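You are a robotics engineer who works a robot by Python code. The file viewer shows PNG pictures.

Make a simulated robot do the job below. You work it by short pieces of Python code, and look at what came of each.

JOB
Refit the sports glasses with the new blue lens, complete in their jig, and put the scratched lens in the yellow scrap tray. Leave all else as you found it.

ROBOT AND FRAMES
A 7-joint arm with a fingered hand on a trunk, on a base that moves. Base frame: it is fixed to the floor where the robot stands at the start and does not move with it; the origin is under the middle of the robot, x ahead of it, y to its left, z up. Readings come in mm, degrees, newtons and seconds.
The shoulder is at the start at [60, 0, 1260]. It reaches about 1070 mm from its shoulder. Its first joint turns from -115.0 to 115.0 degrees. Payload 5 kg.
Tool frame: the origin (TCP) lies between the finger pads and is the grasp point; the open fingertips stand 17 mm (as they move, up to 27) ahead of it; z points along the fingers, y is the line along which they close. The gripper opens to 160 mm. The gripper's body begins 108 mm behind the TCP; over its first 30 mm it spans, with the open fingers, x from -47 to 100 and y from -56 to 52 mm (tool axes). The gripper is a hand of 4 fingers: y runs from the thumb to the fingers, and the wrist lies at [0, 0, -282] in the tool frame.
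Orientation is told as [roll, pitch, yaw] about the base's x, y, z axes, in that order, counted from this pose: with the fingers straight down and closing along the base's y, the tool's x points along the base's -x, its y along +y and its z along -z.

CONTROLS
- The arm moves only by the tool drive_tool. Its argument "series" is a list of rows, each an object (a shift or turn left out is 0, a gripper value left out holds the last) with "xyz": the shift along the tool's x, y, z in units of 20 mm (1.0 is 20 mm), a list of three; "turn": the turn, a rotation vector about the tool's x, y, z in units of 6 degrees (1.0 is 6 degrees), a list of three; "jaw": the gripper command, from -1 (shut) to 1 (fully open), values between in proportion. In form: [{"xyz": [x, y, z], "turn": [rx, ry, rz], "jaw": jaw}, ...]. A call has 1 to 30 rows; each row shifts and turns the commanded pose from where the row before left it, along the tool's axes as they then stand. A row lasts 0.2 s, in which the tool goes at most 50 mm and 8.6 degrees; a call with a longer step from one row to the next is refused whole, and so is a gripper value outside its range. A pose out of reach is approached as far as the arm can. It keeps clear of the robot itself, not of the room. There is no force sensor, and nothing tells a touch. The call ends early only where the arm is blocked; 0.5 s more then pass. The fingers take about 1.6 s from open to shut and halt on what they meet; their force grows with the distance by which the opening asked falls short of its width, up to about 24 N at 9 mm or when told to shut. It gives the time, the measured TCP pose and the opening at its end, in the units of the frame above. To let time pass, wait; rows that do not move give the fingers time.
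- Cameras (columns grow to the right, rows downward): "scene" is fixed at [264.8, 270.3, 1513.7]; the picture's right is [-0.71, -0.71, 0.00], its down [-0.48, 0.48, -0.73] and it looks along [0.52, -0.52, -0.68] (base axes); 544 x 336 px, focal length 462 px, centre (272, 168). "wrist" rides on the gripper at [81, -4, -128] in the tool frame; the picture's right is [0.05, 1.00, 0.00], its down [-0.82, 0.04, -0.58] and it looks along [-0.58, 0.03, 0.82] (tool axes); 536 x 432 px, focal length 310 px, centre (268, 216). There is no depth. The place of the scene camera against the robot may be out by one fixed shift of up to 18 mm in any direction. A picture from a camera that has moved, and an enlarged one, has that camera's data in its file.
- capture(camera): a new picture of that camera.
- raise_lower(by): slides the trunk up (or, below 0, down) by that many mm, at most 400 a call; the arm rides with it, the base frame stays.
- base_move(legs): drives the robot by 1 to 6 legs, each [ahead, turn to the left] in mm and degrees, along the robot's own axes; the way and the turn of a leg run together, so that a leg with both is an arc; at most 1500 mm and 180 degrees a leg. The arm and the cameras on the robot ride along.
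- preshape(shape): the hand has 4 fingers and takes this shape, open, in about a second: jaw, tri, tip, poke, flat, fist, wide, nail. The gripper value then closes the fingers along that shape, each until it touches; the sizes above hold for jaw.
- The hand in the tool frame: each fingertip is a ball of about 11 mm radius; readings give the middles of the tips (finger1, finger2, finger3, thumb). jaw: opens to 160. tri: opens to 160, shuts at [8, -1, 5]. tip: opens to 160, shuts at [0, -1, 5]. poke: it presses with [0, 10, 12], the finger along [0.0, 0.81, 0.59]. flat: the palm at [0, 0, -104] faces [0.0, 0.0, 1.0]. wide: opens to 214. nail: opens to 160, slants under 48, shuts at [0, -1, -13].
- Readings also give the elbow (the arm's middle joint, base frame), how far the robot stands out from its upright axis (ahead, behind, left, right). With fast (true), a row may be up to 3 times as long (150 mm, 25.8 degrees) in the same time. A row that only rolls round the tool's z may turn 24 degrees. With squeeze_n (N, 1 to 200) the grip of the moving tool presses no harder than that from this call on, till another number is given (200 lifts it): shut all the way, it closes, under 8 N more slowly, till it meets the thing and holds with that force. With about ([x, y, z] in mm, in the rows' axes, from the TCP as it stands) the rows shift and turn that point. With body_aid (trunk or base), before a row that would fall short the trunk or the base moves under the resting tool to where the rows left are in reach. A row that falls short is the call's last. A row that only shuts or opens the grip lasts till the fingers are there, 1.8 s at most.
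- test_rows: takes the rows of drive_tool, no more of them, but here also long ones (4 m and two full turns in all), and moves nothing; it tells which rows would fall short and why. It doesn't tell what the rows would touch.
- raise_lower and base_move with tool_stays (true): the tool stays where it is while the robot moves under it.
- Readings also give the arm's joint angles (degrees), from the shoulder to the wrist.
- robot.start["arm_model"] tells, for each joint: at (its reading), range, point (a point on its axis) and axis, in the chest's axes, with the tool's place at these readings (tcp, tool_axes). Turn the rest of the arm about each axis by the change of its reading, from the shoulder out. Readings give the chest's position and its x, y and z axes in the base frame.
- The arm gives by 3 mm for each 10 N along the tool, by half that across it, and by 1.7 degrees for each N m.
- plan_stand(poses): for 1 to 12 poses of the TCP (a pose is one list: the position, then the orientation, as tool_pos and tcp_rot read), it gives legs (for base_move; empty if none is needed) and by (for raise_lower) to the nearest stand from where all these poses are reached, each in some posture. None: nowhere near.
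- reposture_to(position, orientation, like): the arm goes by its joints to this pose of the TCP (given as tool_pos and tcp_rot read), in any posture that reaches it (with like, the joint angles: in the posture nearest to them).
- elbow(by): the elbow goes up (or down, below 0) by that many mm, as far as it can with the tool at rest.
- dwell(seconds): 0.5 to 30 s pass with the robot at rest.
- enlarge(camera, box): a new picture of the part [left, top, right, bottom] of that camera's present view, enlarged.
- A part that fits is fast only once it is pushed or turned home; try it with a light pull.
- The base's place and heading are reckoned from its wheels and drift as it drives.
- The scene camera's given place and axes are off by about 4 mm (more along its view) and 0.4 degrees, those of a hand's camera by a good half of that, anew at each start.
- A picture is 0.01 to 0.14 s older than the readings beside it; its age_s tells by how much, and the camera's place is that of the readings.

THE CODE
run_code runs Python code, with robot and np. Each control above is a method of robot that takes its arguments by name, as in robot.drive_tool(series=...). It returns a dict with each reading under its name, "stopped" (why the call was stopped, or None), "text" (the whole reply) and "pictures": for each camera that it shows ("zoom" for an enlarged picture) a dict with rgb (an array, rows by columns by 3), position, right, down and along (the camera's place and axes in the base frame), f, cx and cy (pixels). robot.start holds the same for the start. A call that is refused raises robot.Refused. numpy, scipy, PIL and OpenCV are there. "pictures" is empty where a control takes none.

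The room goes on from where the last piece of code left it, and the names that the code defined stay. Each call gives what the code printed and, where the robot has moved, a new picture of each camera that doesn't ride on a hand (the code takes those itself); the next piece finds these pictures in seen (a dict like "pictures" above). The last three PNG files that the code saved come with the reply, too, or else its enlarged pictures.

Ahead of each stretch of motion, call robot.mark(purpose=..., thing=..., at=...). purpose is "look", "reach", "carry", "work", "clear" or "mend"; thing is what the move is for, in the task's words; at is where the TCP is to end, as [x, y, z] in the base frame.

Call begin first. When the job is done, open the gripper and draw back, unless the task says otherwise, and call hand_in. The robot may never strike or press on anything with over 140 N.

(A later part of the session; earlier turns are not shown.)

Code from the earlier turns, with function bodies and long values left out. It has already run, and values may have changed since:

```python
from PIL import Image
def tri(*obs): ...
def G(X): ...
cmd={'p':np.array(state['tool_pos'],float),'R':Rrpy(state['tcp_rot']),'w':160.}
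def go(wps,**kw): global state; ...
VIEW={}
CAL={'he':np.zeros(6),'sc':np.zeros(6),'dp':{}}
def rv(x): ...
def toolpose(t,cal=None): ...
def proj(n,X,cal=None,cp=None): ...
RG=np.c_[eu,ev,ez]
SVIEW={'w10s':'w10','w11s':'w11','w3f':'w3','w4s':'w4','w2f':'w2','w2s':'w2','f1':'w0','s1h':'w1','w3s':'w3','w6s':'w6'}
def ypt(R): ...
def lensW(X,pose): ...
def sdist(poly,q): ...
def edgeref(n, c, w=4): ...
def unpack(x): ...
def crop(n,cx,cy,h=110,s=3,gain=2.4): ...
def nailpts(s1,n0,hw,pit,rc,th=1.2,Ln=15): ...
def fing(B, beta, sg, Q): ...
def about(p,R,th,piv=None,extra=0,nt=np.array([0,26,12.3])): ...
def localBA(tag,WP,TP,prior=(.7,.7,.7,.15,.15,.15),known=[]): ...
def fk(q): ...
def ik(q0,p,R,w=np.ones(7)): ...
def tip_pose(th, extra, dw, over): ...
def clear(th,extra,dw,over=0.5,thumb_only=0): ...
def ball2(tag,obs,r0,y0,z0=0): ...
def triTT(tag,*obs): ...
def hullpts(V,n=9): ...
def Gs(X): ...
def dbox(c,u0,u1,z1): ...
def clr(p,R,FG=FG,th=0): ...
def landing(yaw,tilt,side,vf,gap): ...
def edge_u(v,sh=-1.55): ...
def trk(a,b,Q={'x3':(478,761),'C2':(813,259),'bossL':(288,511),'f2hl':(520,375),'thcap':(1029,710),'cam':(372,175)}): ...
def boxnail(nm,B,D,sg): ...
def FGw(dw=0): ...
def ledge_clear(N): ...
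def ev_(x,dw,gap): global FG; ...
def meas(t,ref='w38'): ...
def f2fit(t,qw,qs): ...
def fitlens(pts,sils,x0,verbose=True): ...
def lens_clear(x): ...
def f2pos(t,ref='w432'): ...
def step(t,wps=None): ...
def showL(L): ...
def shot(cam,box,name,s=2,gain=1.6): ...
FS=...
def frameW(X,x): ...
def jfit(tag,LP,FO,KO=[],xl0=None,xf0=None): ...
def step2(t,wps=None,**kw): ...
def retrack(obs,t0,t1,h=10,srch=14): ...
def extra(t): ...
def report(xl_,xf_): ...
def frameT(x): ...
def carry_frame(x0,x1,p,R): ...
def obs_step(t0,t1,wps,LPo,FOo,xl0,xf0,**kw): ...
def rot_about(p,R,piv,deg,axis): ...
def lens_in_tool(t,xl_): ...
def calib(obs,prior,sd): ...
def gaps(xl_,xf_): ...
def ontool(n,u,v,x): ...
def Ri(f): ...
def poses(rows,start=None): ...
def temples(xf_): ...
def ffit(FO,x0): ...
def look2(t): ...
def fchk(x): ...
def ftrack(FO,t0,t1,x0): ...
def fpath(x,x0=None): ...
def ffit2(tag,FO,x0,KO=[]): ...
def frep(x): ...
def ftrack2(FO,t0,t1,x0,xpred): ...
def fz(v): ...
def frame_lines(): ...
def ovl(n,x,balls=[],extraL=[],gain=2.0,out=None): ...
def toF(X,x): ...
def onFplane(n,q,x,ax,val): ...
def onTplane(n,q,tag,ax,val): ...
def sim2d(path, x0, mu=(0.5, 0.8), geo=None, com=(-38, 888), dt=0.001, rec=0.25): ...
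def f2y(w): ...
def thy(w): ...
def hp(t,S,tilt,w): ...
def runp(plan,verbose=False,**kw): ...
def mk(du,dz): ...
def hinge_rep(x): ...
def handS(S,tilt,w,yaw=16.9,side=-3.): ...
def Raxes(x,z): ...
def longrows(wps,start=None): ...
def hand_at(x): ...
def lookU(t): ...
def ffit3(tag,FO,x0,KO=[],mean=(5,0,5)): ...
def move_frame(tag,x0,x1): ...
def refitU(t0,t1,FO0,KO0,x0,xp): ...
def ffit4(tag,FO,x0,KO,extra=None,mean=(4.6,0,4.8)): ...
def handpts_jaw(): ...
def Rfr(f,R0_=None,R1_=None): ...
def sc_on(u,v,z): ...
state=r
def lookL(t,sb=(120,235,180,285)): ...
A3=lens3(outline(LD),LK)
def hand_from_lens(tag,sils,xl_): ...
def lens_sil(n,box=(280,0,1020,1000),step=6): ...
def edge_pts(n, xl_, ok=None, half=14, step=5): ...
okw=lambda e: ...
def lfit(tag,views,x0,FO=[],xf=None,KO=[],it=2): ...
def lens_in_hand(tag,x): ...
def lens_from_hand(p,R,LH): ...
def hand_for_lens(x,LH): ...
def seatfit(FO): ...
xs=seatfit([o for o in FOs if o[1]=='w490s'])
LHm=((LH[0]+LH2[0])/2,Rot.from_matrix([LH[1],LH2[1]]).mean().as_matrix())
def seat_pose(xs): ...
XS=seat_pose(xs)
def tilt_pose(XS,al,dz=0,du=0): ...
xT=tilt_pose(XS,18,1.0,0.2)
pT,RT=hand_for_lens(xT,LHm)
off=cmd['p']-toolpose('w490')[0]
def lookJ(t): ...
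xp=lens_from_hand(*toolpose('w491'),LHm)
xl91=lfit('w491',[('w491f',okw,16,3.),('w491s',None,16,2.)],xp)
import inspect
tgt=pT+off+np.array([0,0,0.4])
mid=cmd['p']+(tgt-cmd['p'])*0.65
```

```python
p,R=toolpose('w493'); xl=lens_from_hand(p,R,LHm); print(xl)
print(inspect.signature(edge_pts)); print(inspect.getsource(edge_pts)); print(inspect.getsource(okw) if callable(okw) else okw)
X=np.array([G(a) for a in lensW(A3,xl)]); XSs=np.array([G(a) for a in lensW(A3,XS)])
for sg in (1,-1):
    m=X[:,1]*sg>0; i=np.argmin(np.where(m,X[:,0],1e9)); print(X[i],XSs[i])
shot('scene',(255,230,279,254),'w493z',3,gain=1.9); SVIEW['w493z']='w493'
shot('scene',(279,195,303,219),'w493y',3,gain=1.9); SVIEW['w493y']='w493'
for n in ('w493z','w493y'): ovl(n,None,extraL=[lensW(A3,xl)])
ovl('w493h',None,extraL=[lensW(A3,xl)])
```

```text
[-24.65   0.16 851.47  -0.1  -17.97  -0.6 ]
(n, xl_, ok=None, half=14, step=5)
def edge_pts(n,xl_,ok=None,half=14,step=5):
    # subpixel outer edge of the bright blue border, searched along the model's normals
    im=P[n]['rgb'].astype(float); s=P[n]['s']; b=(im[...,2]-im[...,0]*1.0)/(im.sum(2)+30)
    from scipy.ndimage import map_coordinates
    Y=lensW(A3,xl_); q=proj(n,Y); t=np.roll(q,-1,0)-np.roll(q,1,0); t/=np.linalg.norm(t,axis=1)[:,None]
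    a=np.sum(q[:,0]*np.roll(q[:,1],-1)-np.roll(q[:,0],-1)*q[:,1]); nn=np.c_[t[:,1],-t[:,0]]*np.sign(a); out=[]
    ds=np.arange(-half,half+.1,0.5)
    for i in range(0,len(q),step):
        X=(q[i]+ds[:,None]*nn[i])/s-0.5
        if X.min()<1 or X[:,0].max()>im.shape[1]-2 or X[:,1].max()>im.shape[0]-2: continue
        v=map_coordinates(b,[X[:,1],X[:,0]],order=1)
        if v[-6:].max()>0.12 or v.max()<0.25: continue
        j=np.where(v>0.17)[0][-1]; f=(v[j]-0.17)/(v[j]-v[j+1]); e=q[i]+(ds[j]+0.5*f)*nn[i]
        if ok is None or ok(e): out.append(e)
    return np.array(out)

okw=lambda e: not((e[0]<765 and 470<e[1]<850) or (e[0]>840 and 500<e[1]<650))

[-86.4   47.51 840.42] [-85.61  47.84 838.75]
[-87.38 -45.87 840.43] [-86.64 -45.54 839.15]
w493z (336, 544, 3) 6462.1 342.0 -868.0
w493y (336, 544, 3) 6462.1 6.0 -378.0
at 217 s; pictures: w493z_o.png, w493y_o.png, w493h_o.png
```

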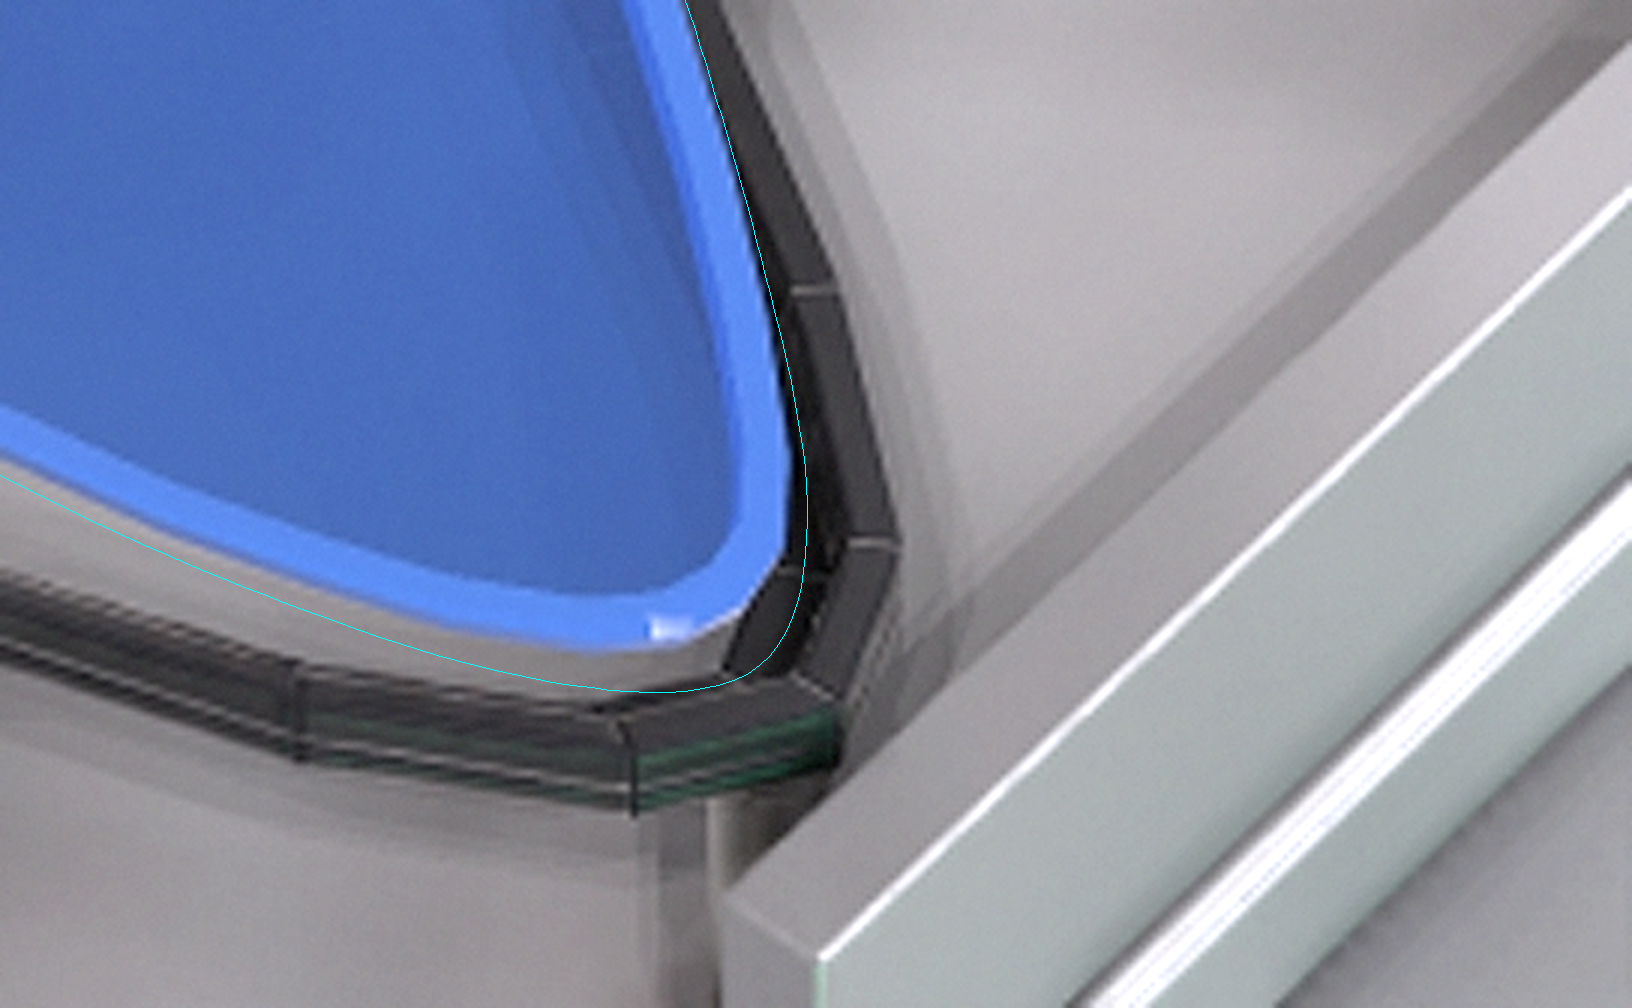

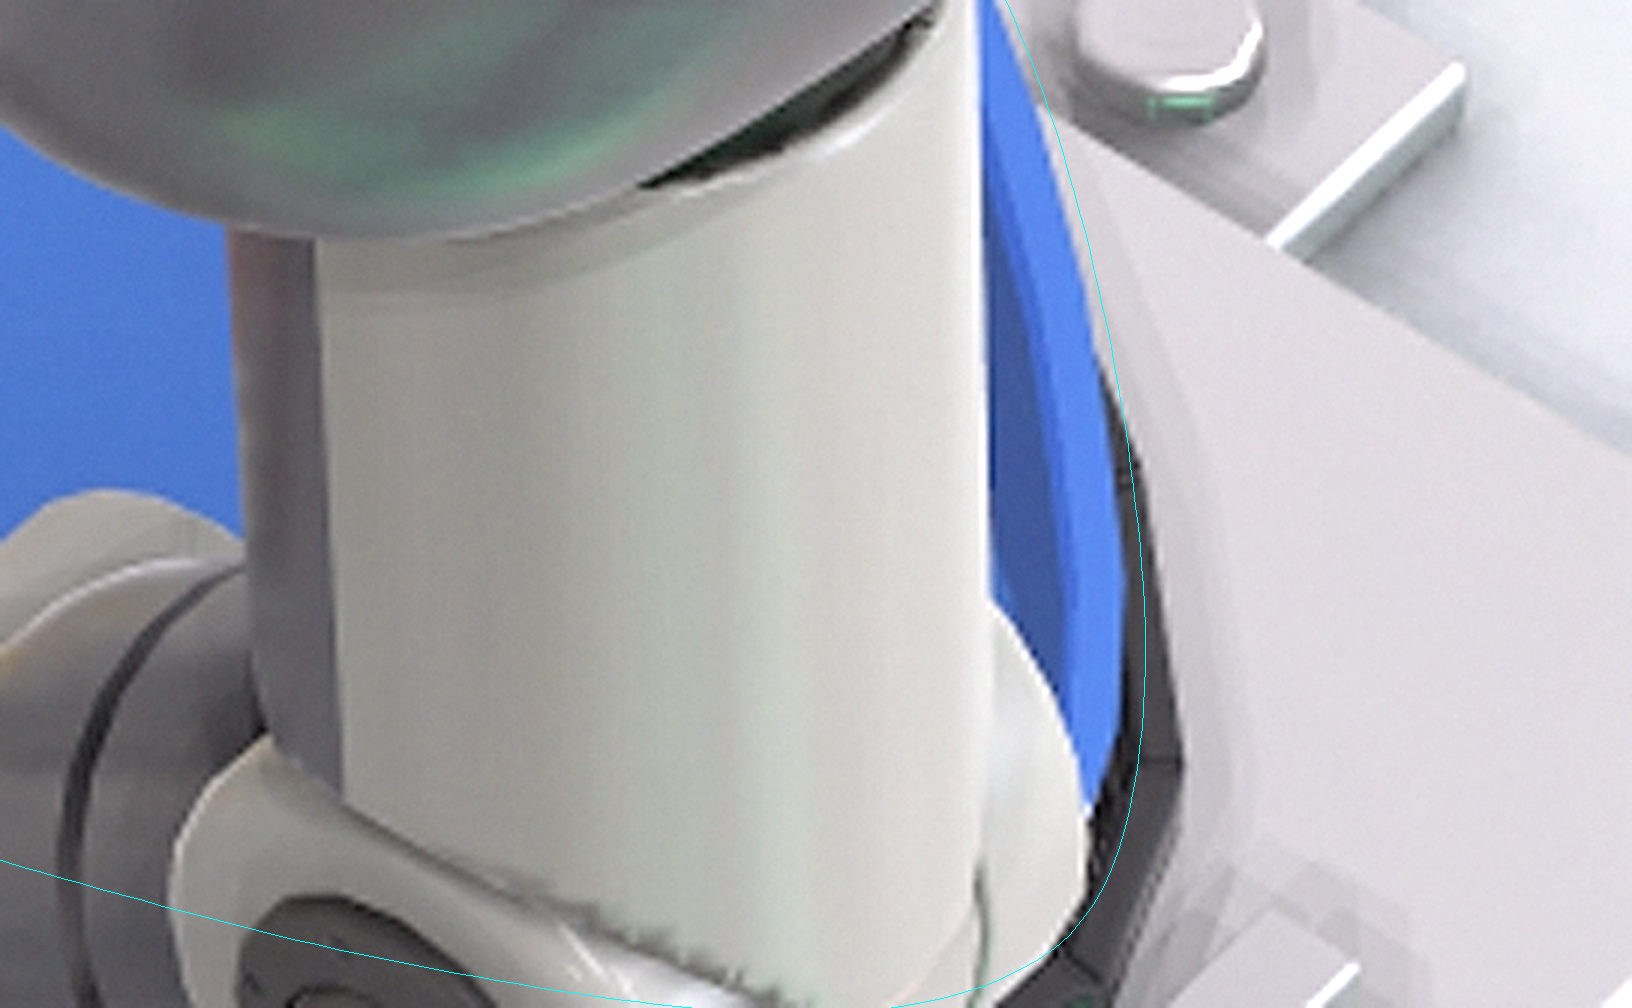

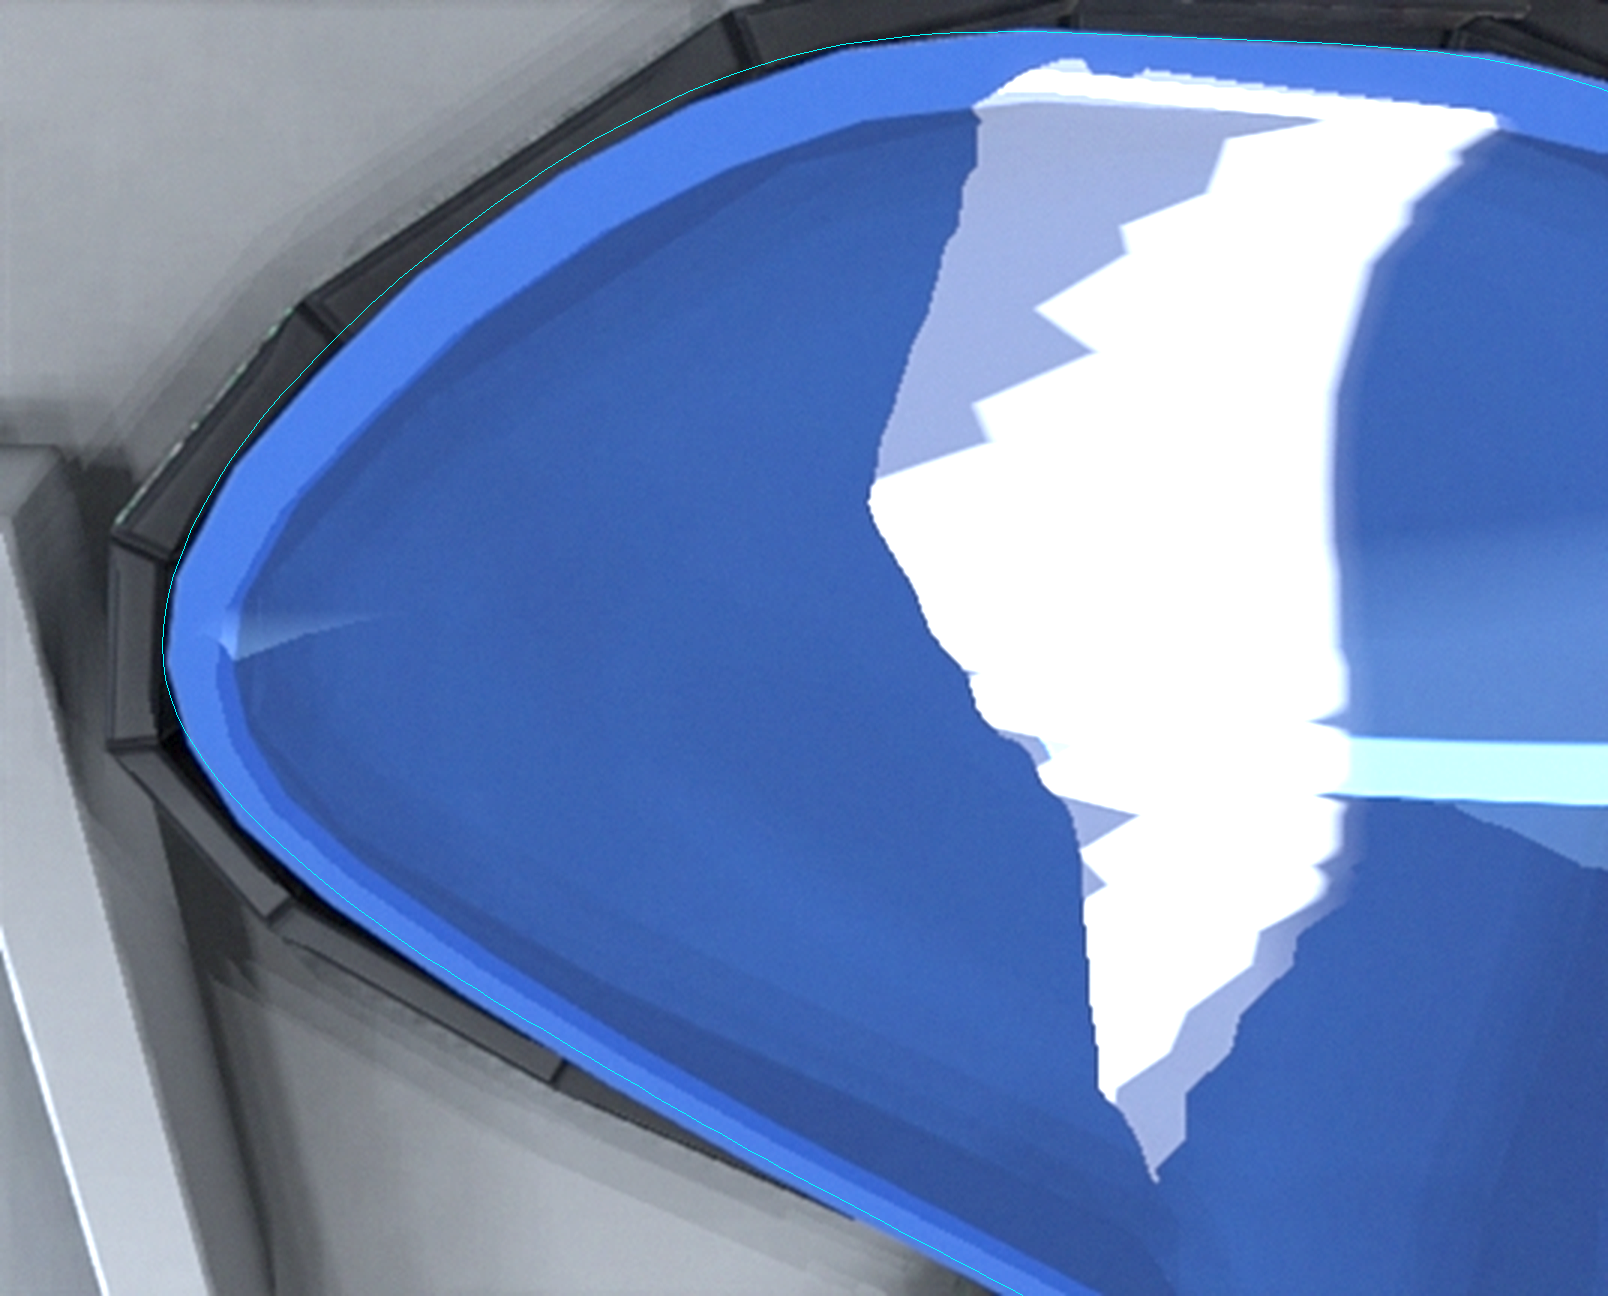

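```python
def lc(n,box,s,name,gain=2.0):
    im=np.array(Image.open(n+'.png').convert('RGB')).astype(float); im=Image.fromarray(np.clip((im/255*gain)**0.8*255,0,255).astype(np.uint8))
    im.crop(box).resize(((box[2]-box[0])*s,(box[3]-box[1])*s),Image.BICUBIC).save(name+'.png')
prs={'r1':((165,561),(620,720)),'r2':((160,743),(800,678)),'r3':((290,903),(848,542)),'r4':((566,1058),(795,290)),'r0':((343,337),(300,672)),
 'l0':((235,465),(455,620)),'l1':((176,577),(595,652)),'l2':((168,660),(672,643)),'l3':((188,740),(740,612)),'l4':((240,825),(783,555)),'l5':((335,903),(790,460))}
for k,(a,b) in prs.items():
    r=tri(('w493h',*a),('w493z',*b)); print(k,G(r[0]),r[1:] )
shot('wrist',(96,45,160,125),'w493k',3,gain=2.2); VIEW['w493k']='w493'
```

```text
r1 [-84.88  53.93 842.32] ([np.float64(0.1441558596824001), np.float64(0.14415585968240885)],)
r2 [-87.51  45.14 838.86] ([np.float64(0.12947153081893711), np.float64(0.12947153081873847)],)
r3 [-83.41  36.83 837.1 ] ([np.float64(0.3651860930765956), np.float64(0.36518609307666566)],)
r4 [-71.34  26.67 835.09] ([np.float64(0.12632195429880708), np.float64(0.1263219542991205)],)
r0 [-75.07  63.5  846.78] ([np.float64(0.13195258974521928), np.float64(0.13195258974514226)],)
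l0 [-80.17  59.12 850.32] ([np.float64(0.16751114714173432), np.float64(0.16751114714173992)],)
l1 [-83.94  54.19 846.58] ([np.float64(0.31541192927237965), np.float64(0.3154119292723085)],)
l2 [-85.26  50.49 844.82] ([np.float64(0.4643736398344234), np.float64(0.4643736398343688)],)
l3 [-85.52  46.48 843.23] ([np.float64(0.3514668086662444), np.float64(0.3514668086663194)],)
l4 [-84.28  42.17 842.02] ([np.float64(0.3700434226563627), np.float64(0.37004342265640927)],)
l5 [-80.86  37.93 841.63] ([np.float64(0.22502527188302038), np.float64(0.2250252718828945)],)
w493k (432, 536, 3) 1676.7 1024.0 923.4
at 217 s; pictures: w493k.png, w493k_e.png
```

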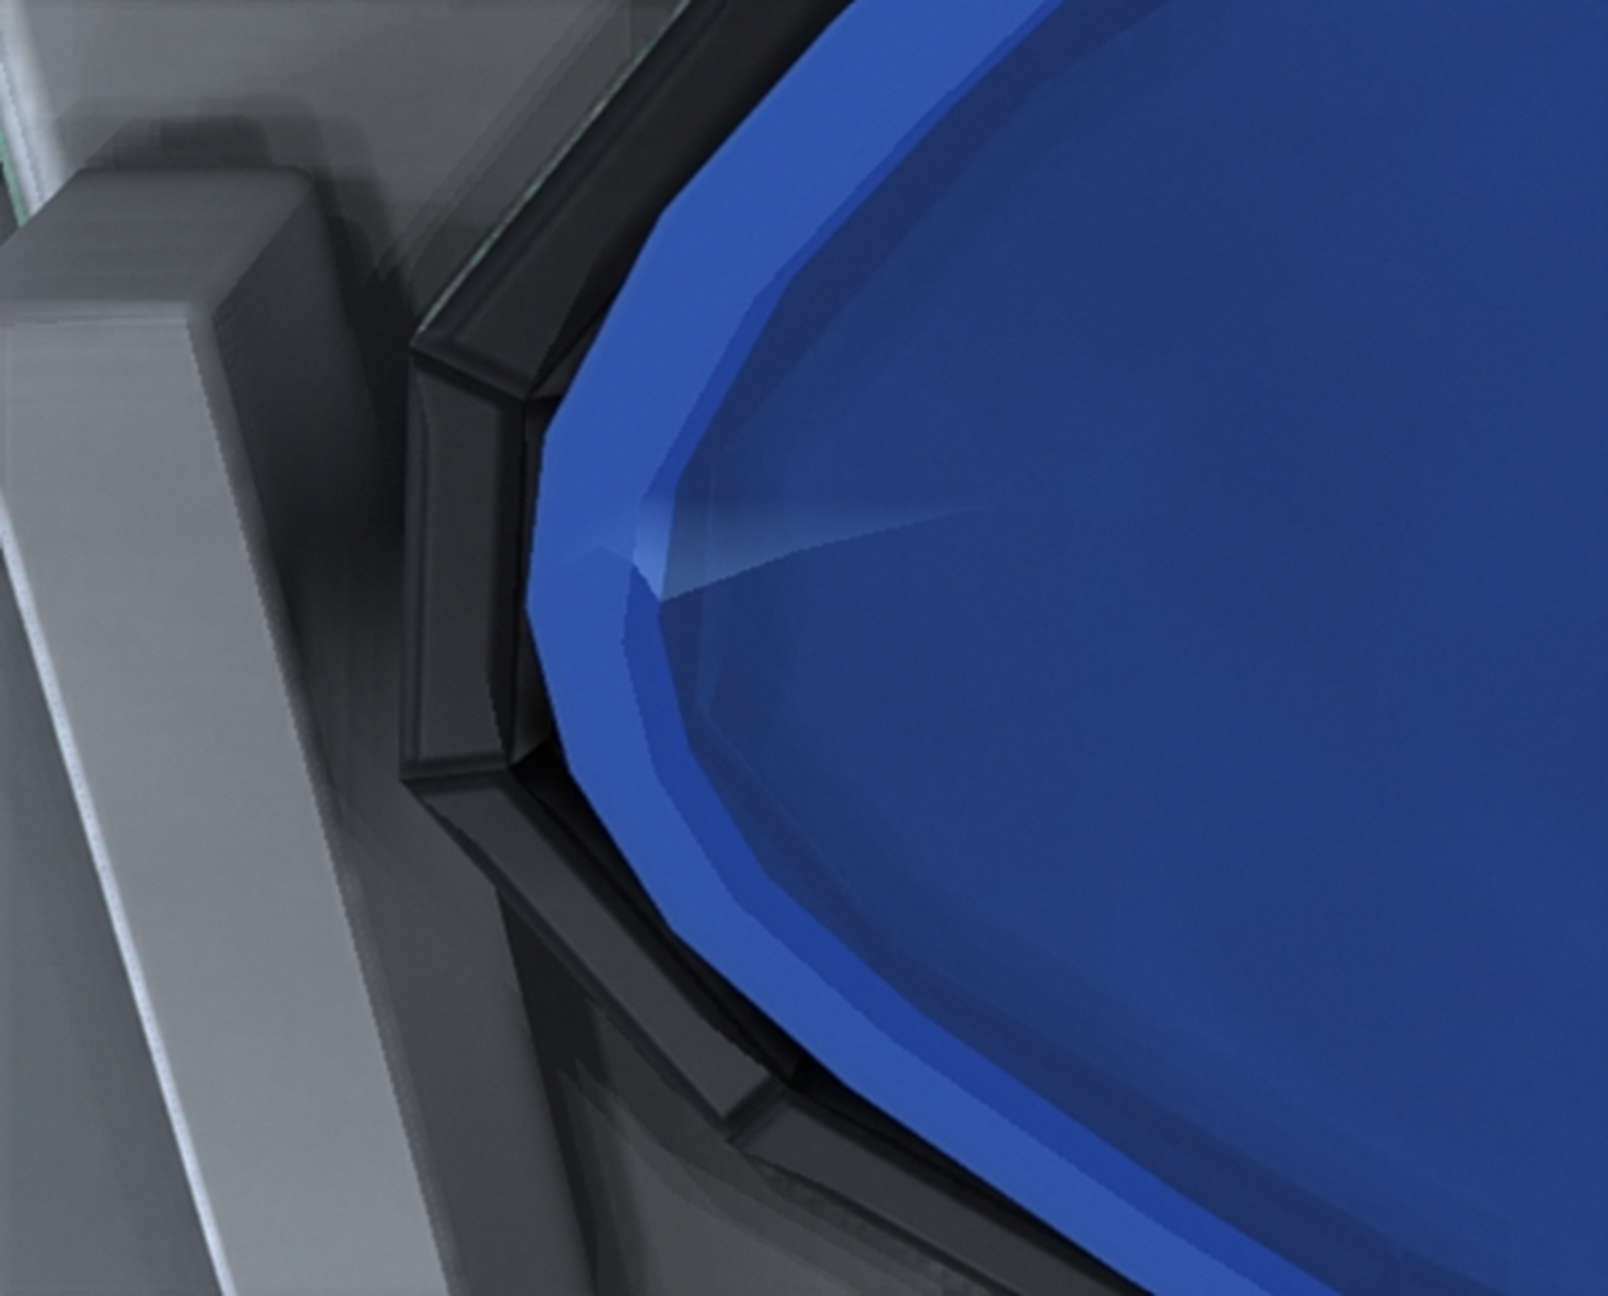

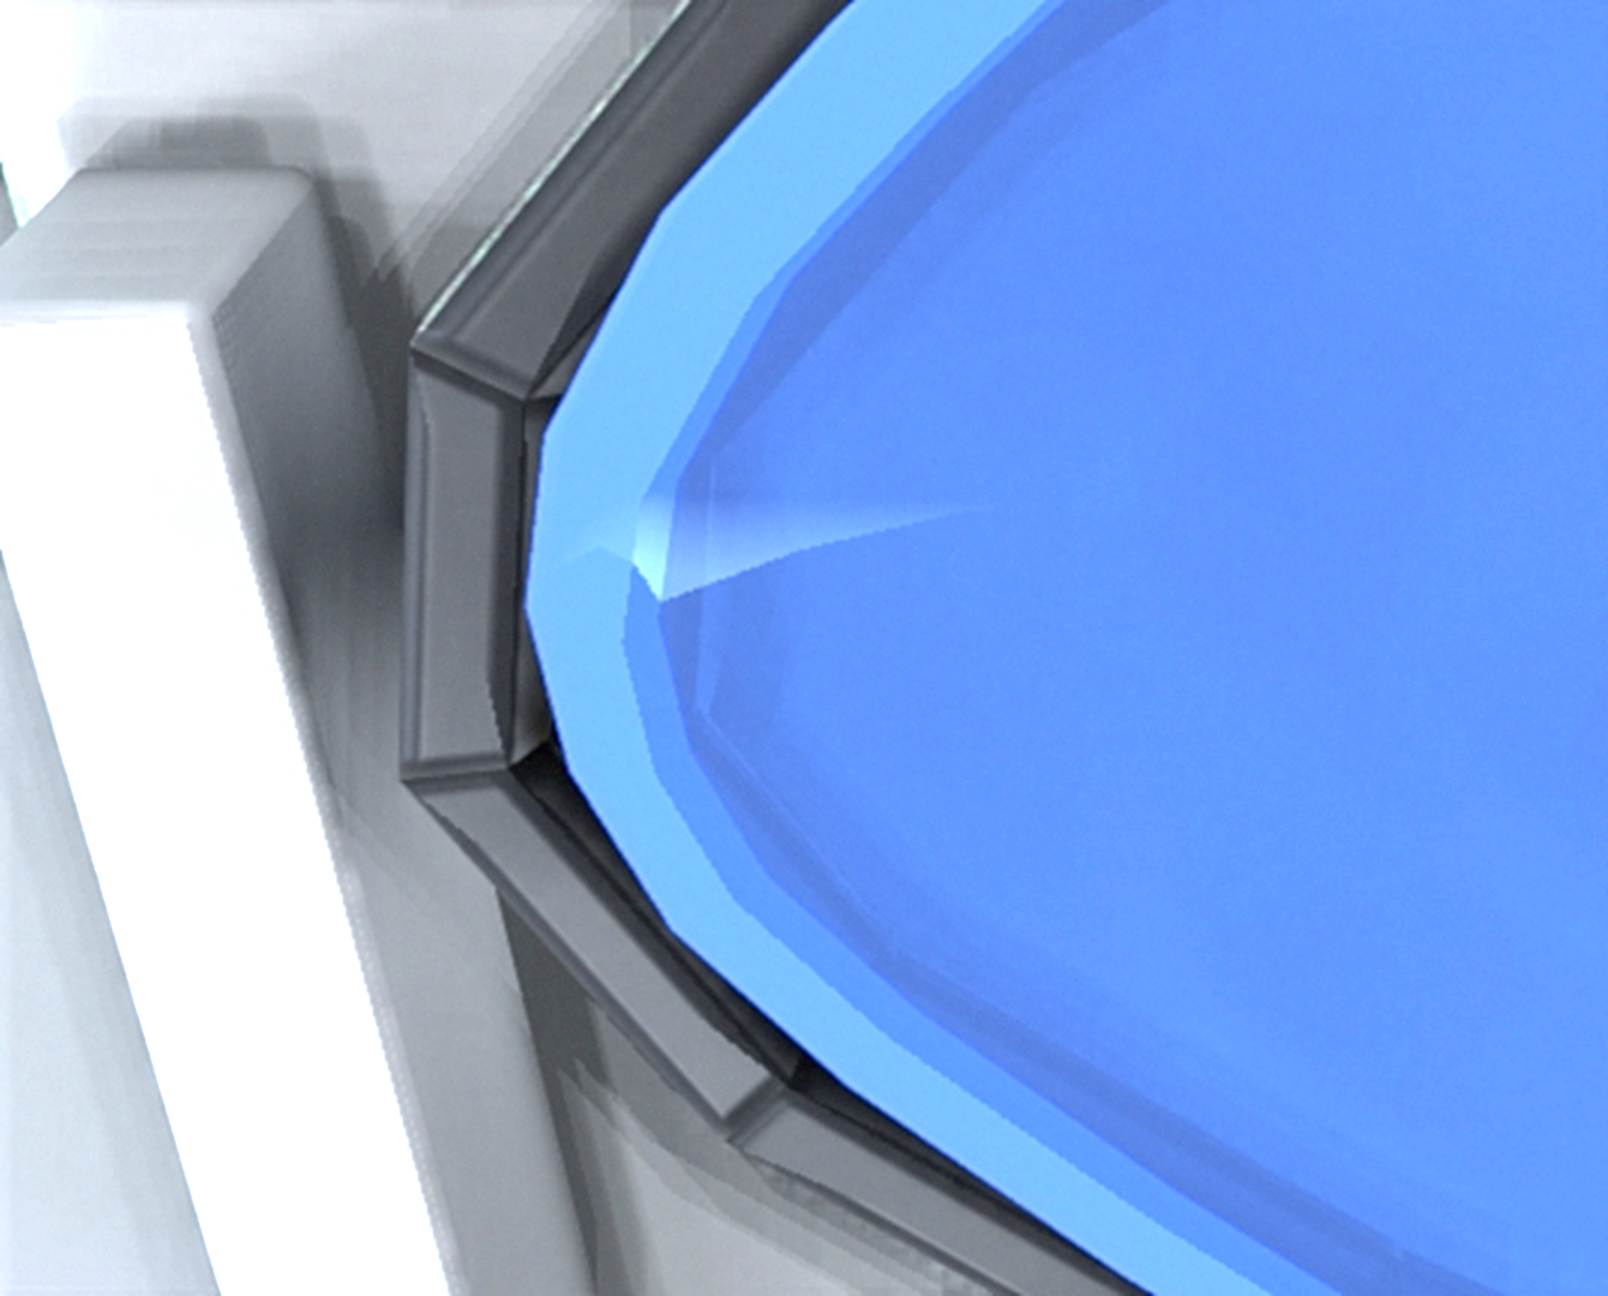

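```python
print({k:np.round(v,1).tolist() for k,v in FS.items()})
p,R=toolpose('w493'); w=state['width']
th=p+R@np.array([0,-(w/2+11.7),-0.5]); f2=p+R@np.array([0,w/2+10.5,1]); print(G(th),G(f2),LHm)
shot('scene',(240,195,290,245),'w493x',3,gain=1.9); SVIEW['w493x']='w493'
ovl('w493x',xs,balls=[(th,12.7),(f2,10.5)],extraL=[lensW(A3,xl)])
ovl('w493f',xs,balls=[(th,12.7),(f2,10.5)],extraL=[lensW(A3,xl)])
```

```text
{'nb': [-44.1, 0.1, 834.1], 'pl': [-0.6, 30.1, 837.8], 'pr': [-0.3, -30.2, 837.5], 'tl': [-33.4, 81.9, 991.0], 'tr': [-34.4, -79.8, 991.0], 'r3': [-88.8, 56.6, 840.6], 'h2': [-40.8, 85.9, 862.7], 'r1': [-59.2, 77.5, 851.6], 'hfo': [-40.3, 85.9, 848.7], 'hto': [-40.4, 85.8, 861.8], 'hti': [-40.3, 76.8, 861.9], 'hbo': [-26.8, 85.9, 848.6], 'plb': [-0.6, 30.1, 829.0], 'prb': [-0.3, -30.2, 829.0], 'nbb': [-44.2, 0.1, 826.8], 'hfi': [-40.3, 76.8, 848.7], 'hbi': [-26.8, 76.8, 848.7], 'Tso': [-37.1, 84.9, 946.9], 'Tsi': [-37.0, 78.5, 947.0], 'Tko': [-38.0, 86.9, 922.2], 'Tki': [-38.2, 82.1, 922.2], 'Tw1o': [-39.3, 85.8, 898.0], 'Tw1i': [-39.4, 80.5, 898.2], 'Tw0o': [-40.2, 84.3, 881.9], 'Tw0i': [-40.4, 78.4, 882.2], 'rfo': [-40.3, -85.9, 848.7], 'rbo': [-26.8, -85.9, 848.7], 'rfi': [-40.3, -76.8, 848.7], 'rbi': [-26.8, -76.8, 848.7], 'Ry1i': [-39.4, -80.5, 898.2], 'Ry0i': [-40.4, -78.4, 882.2], 'Ry0o': [-40.2, -84.3, 881.9], 'rti': [-40.3, -76.8, 861.9], 'rto': [-40.4, -85.8, 861.8], 'rbti': [-27.0, -76.8, 861.8], 'hbto': [-27.0, 85.8, 861.8]}
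[-47.94   0.22 847.7 ] [ -4.61  -0.38 859.53] (array([0.26, 0.32, 2.78]), array([[ 0.  ,  1.  ,  0.  ],
       [ 1.  , -0.  , -0.01],
       [-0.01,  0.  , -1.  ]]))
w493x (336, 544, 3) 3101.8 319.0 -181.4
at 217 s; pictures: w493x_e.png, w493x_o.png, w493f_o.png
```

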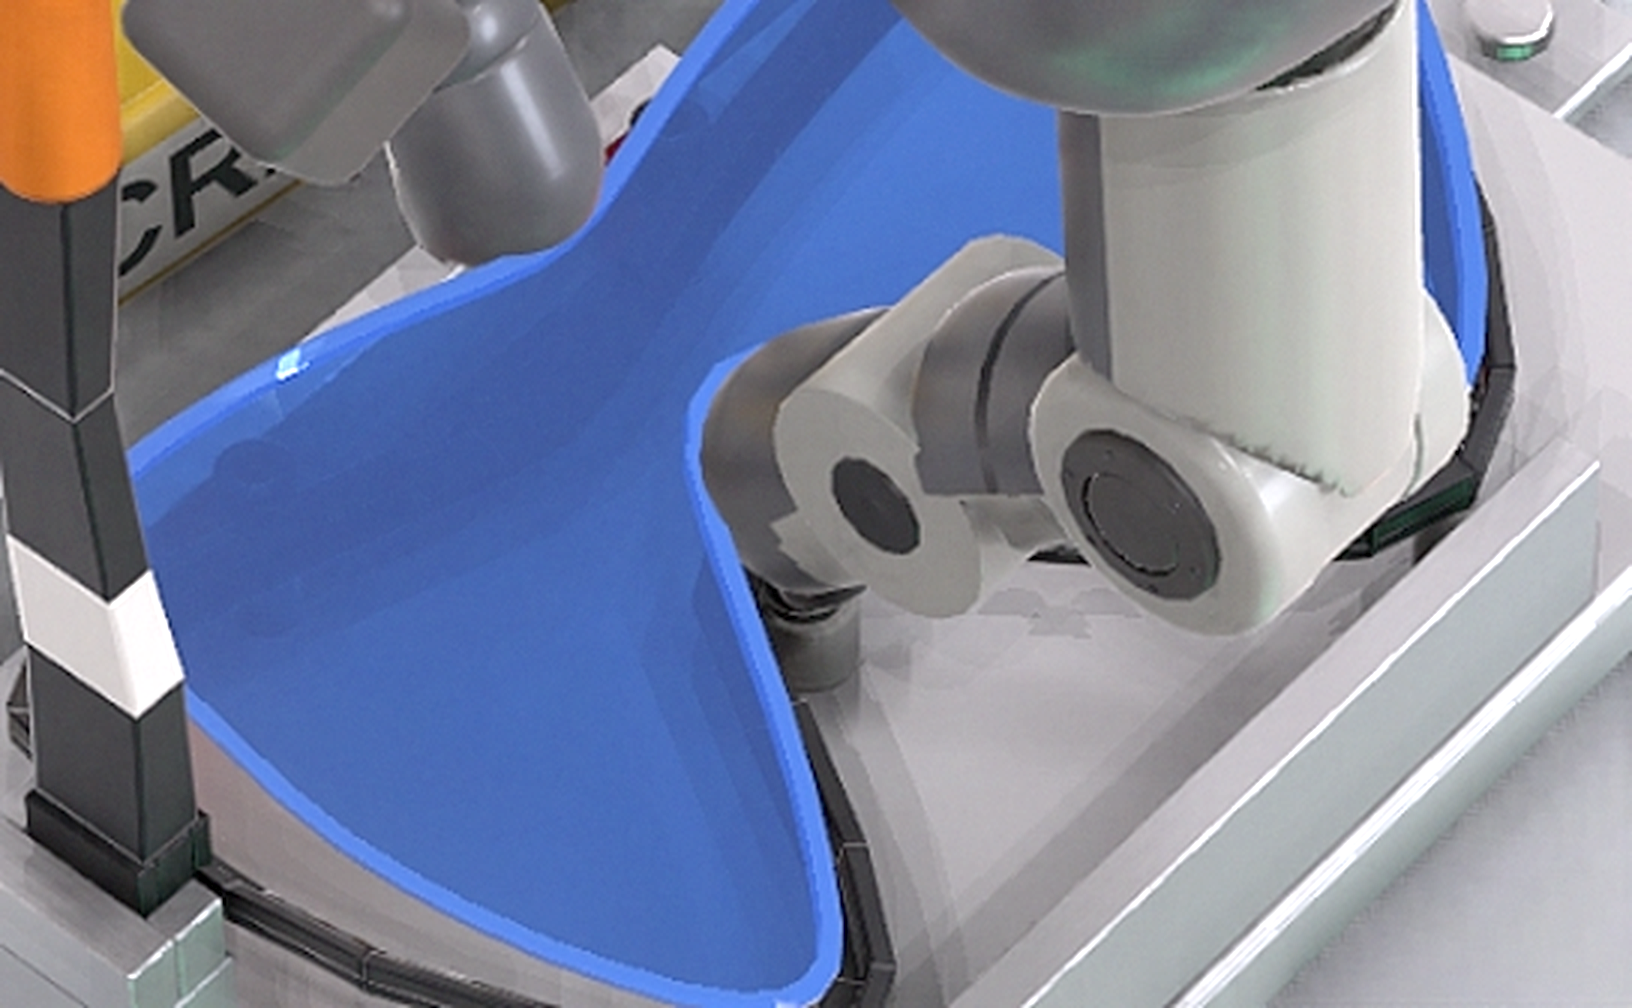

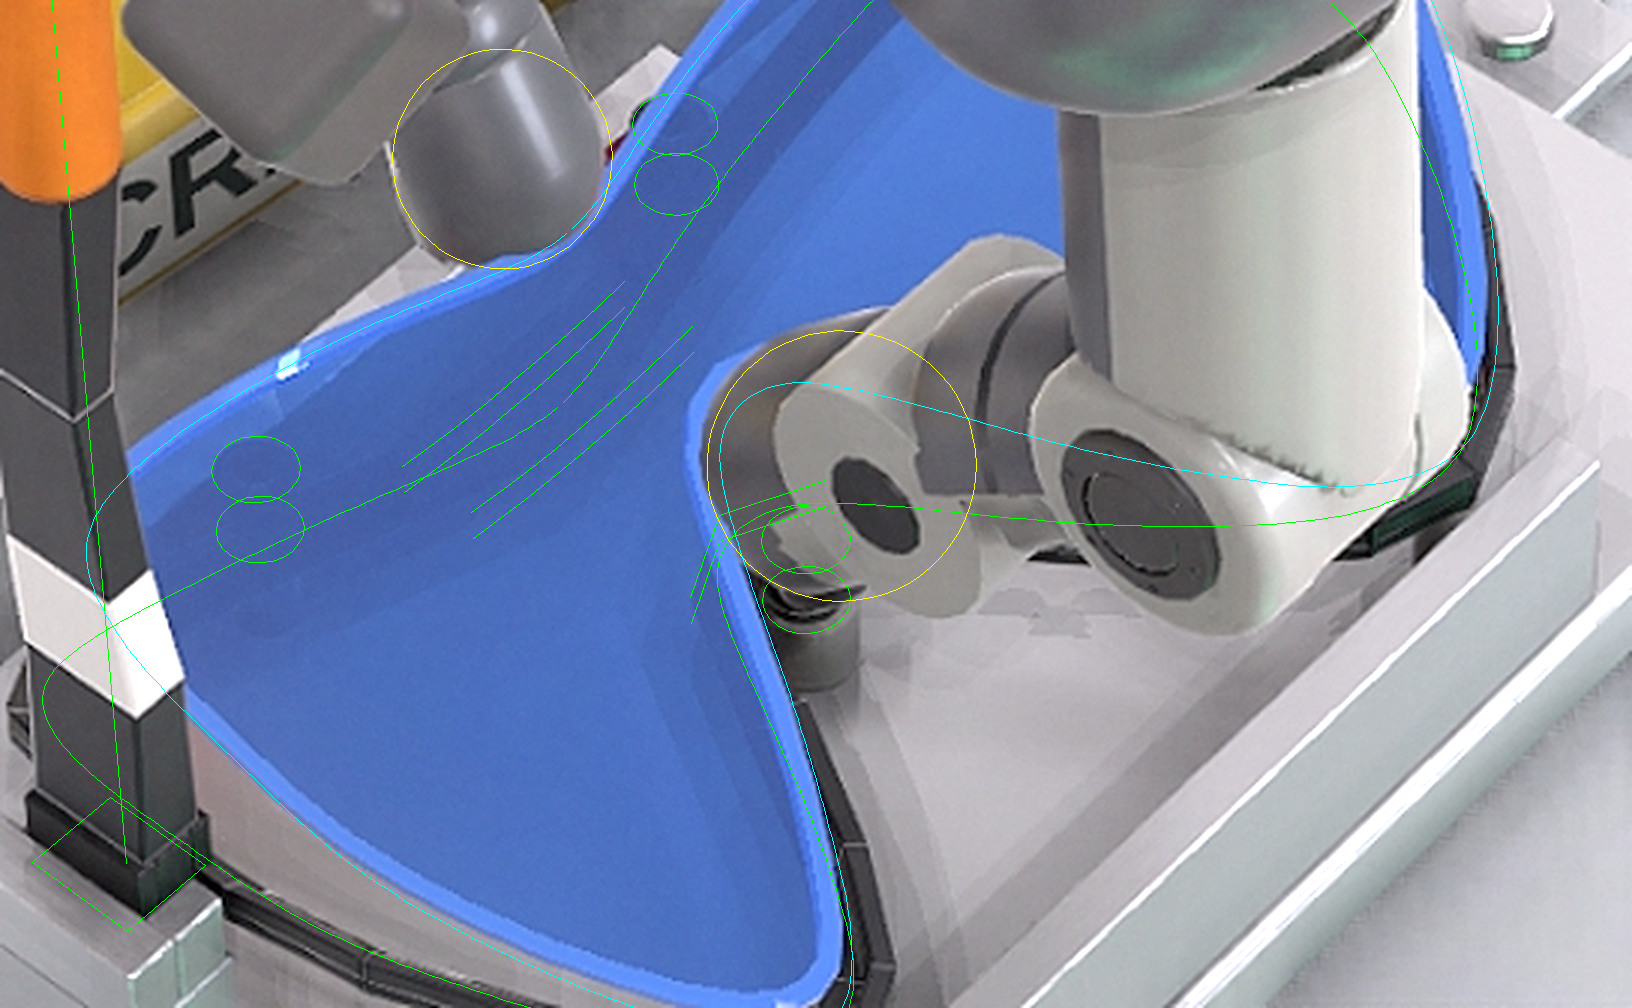

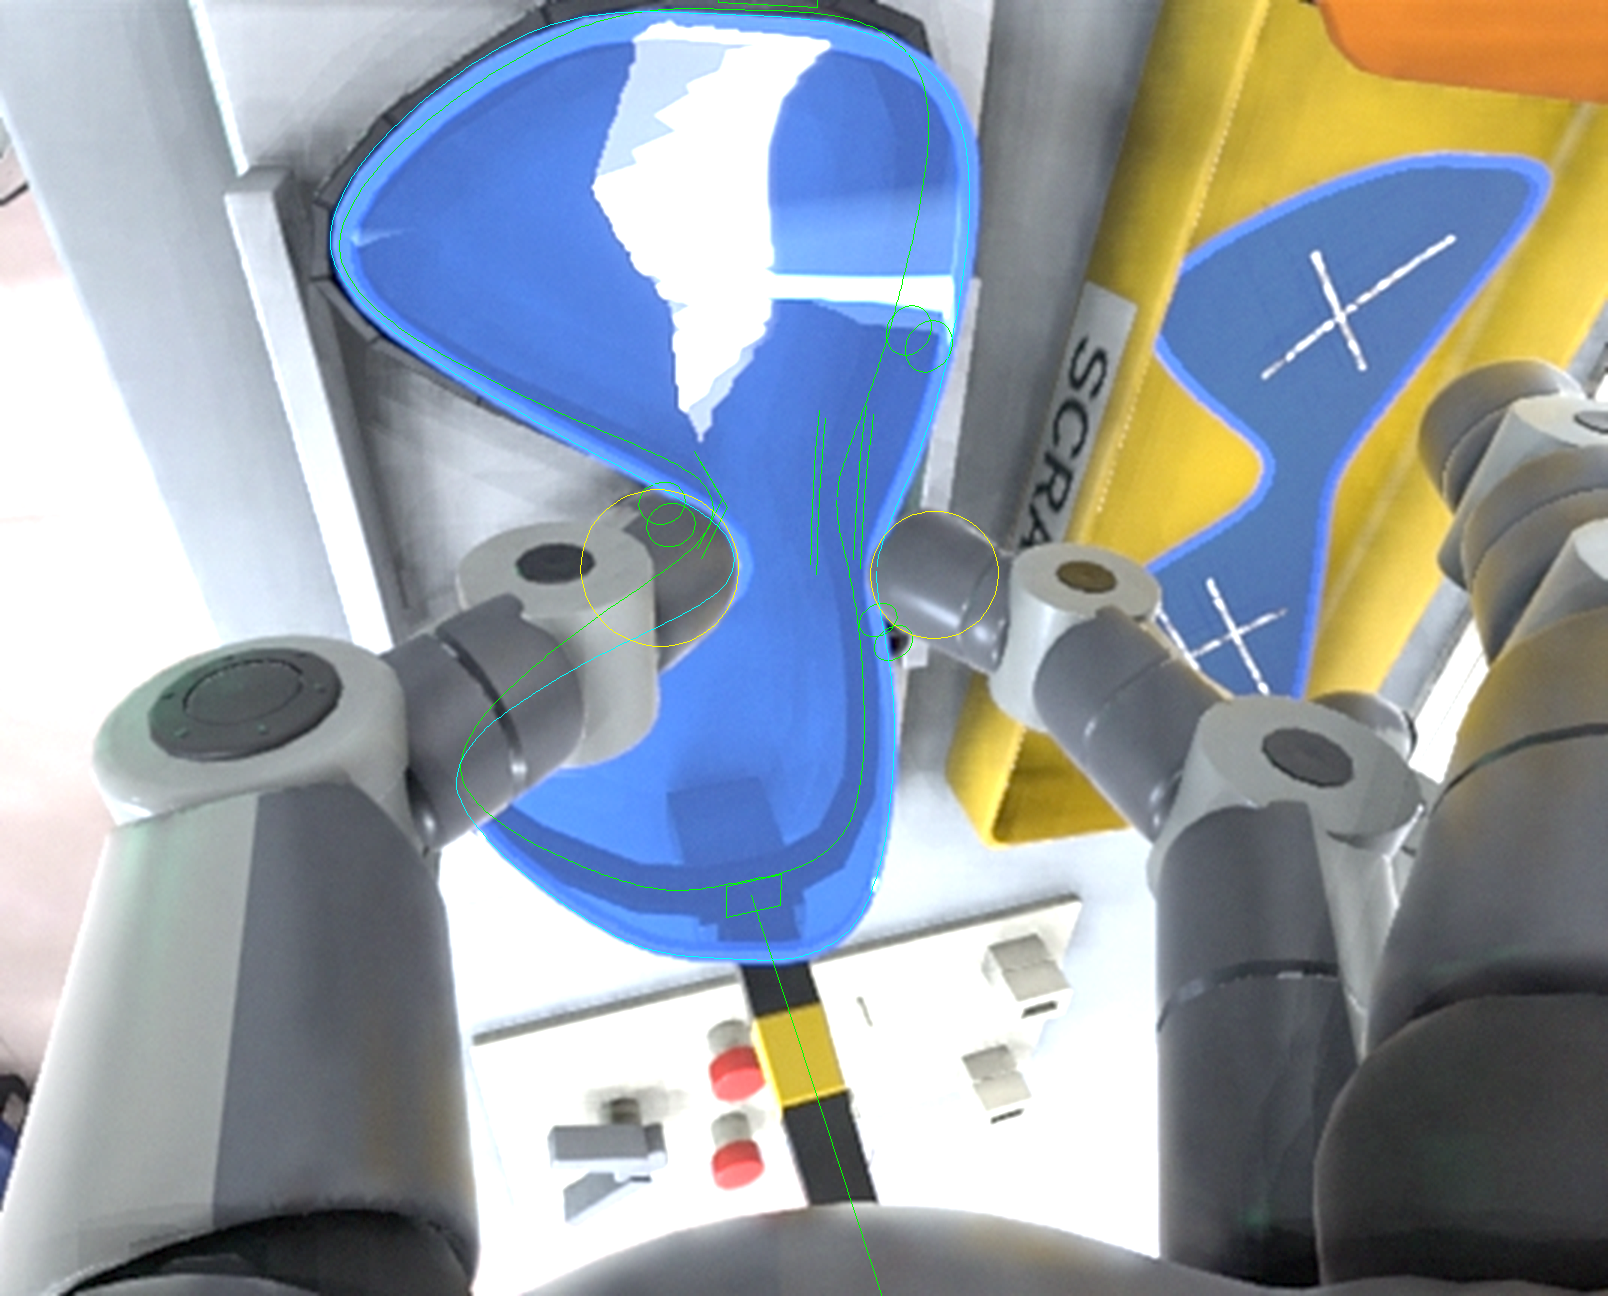

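```python
thc=cmd['p']+cmd['R']@np.array([0,-23,-0.5]); Q=RG@rv([0,-2.5,0])@RG.T
pn=thc+Q@(cmd['p']-thc)+RG@np.array([-0.3,0,-1.3]); Rn=Q@cmd['R']; print(G(pn),ypt(Rn))
robot.mark(purpose='carry',thing='new blue lens',at=[float(a) for a in pn])
Rh=RG@rv([0,-1.25,0])@RG.T@cmd['R']
go([((cmd['p']+pn)/2,Rh,None,3),(pn,Rn,None,3)])
lookJ('w494')
shot('scene',(255,230,279,254),'w494z',3,gain=1.9); SVIEW['w494z']='w494'
for n in ('w494h_e.png','w494s_e.png','w494z_e.png'): Image.open(n).copy().save(n)
```

```text
[-25.39   0.17 853.93] [-0.8 20.   0.1]
t 217.6 stopped None pos [ 707.1 -145.5  854.1] rot [19.7, 0.0, -86.0] w 23.0 | err [-1.32, -0.53, 0.17] [-0.09, 0.26, -0.16]
  tips [[30.4, 99.8, 2.2], [-0.3, 21.0, 5.9], [-30.2, 101.4, 2.1], [-0.4, -23.2, 2.7]] 
  q [29.5, 46.3, 8.0, 124.9, -20.5, -10.6, -2.6] chest [173.3, -0.5, 1260.9]
w494a (432, 536, 3) 1039.8 261.3 288.0
w494f (432, 536, 3) 310.5 268.0 216.0
w494h (432, 536, 3) 832.1 477.0 578.9
w494s (336, 544, 3) 1938.6 290.9 -50.4
w494z (336, 544, 3) 6462.1 342.0 -868.0
at 218 s; pictures: scene, w494h_e.png, w494s_e.png, w494z_e.png
```

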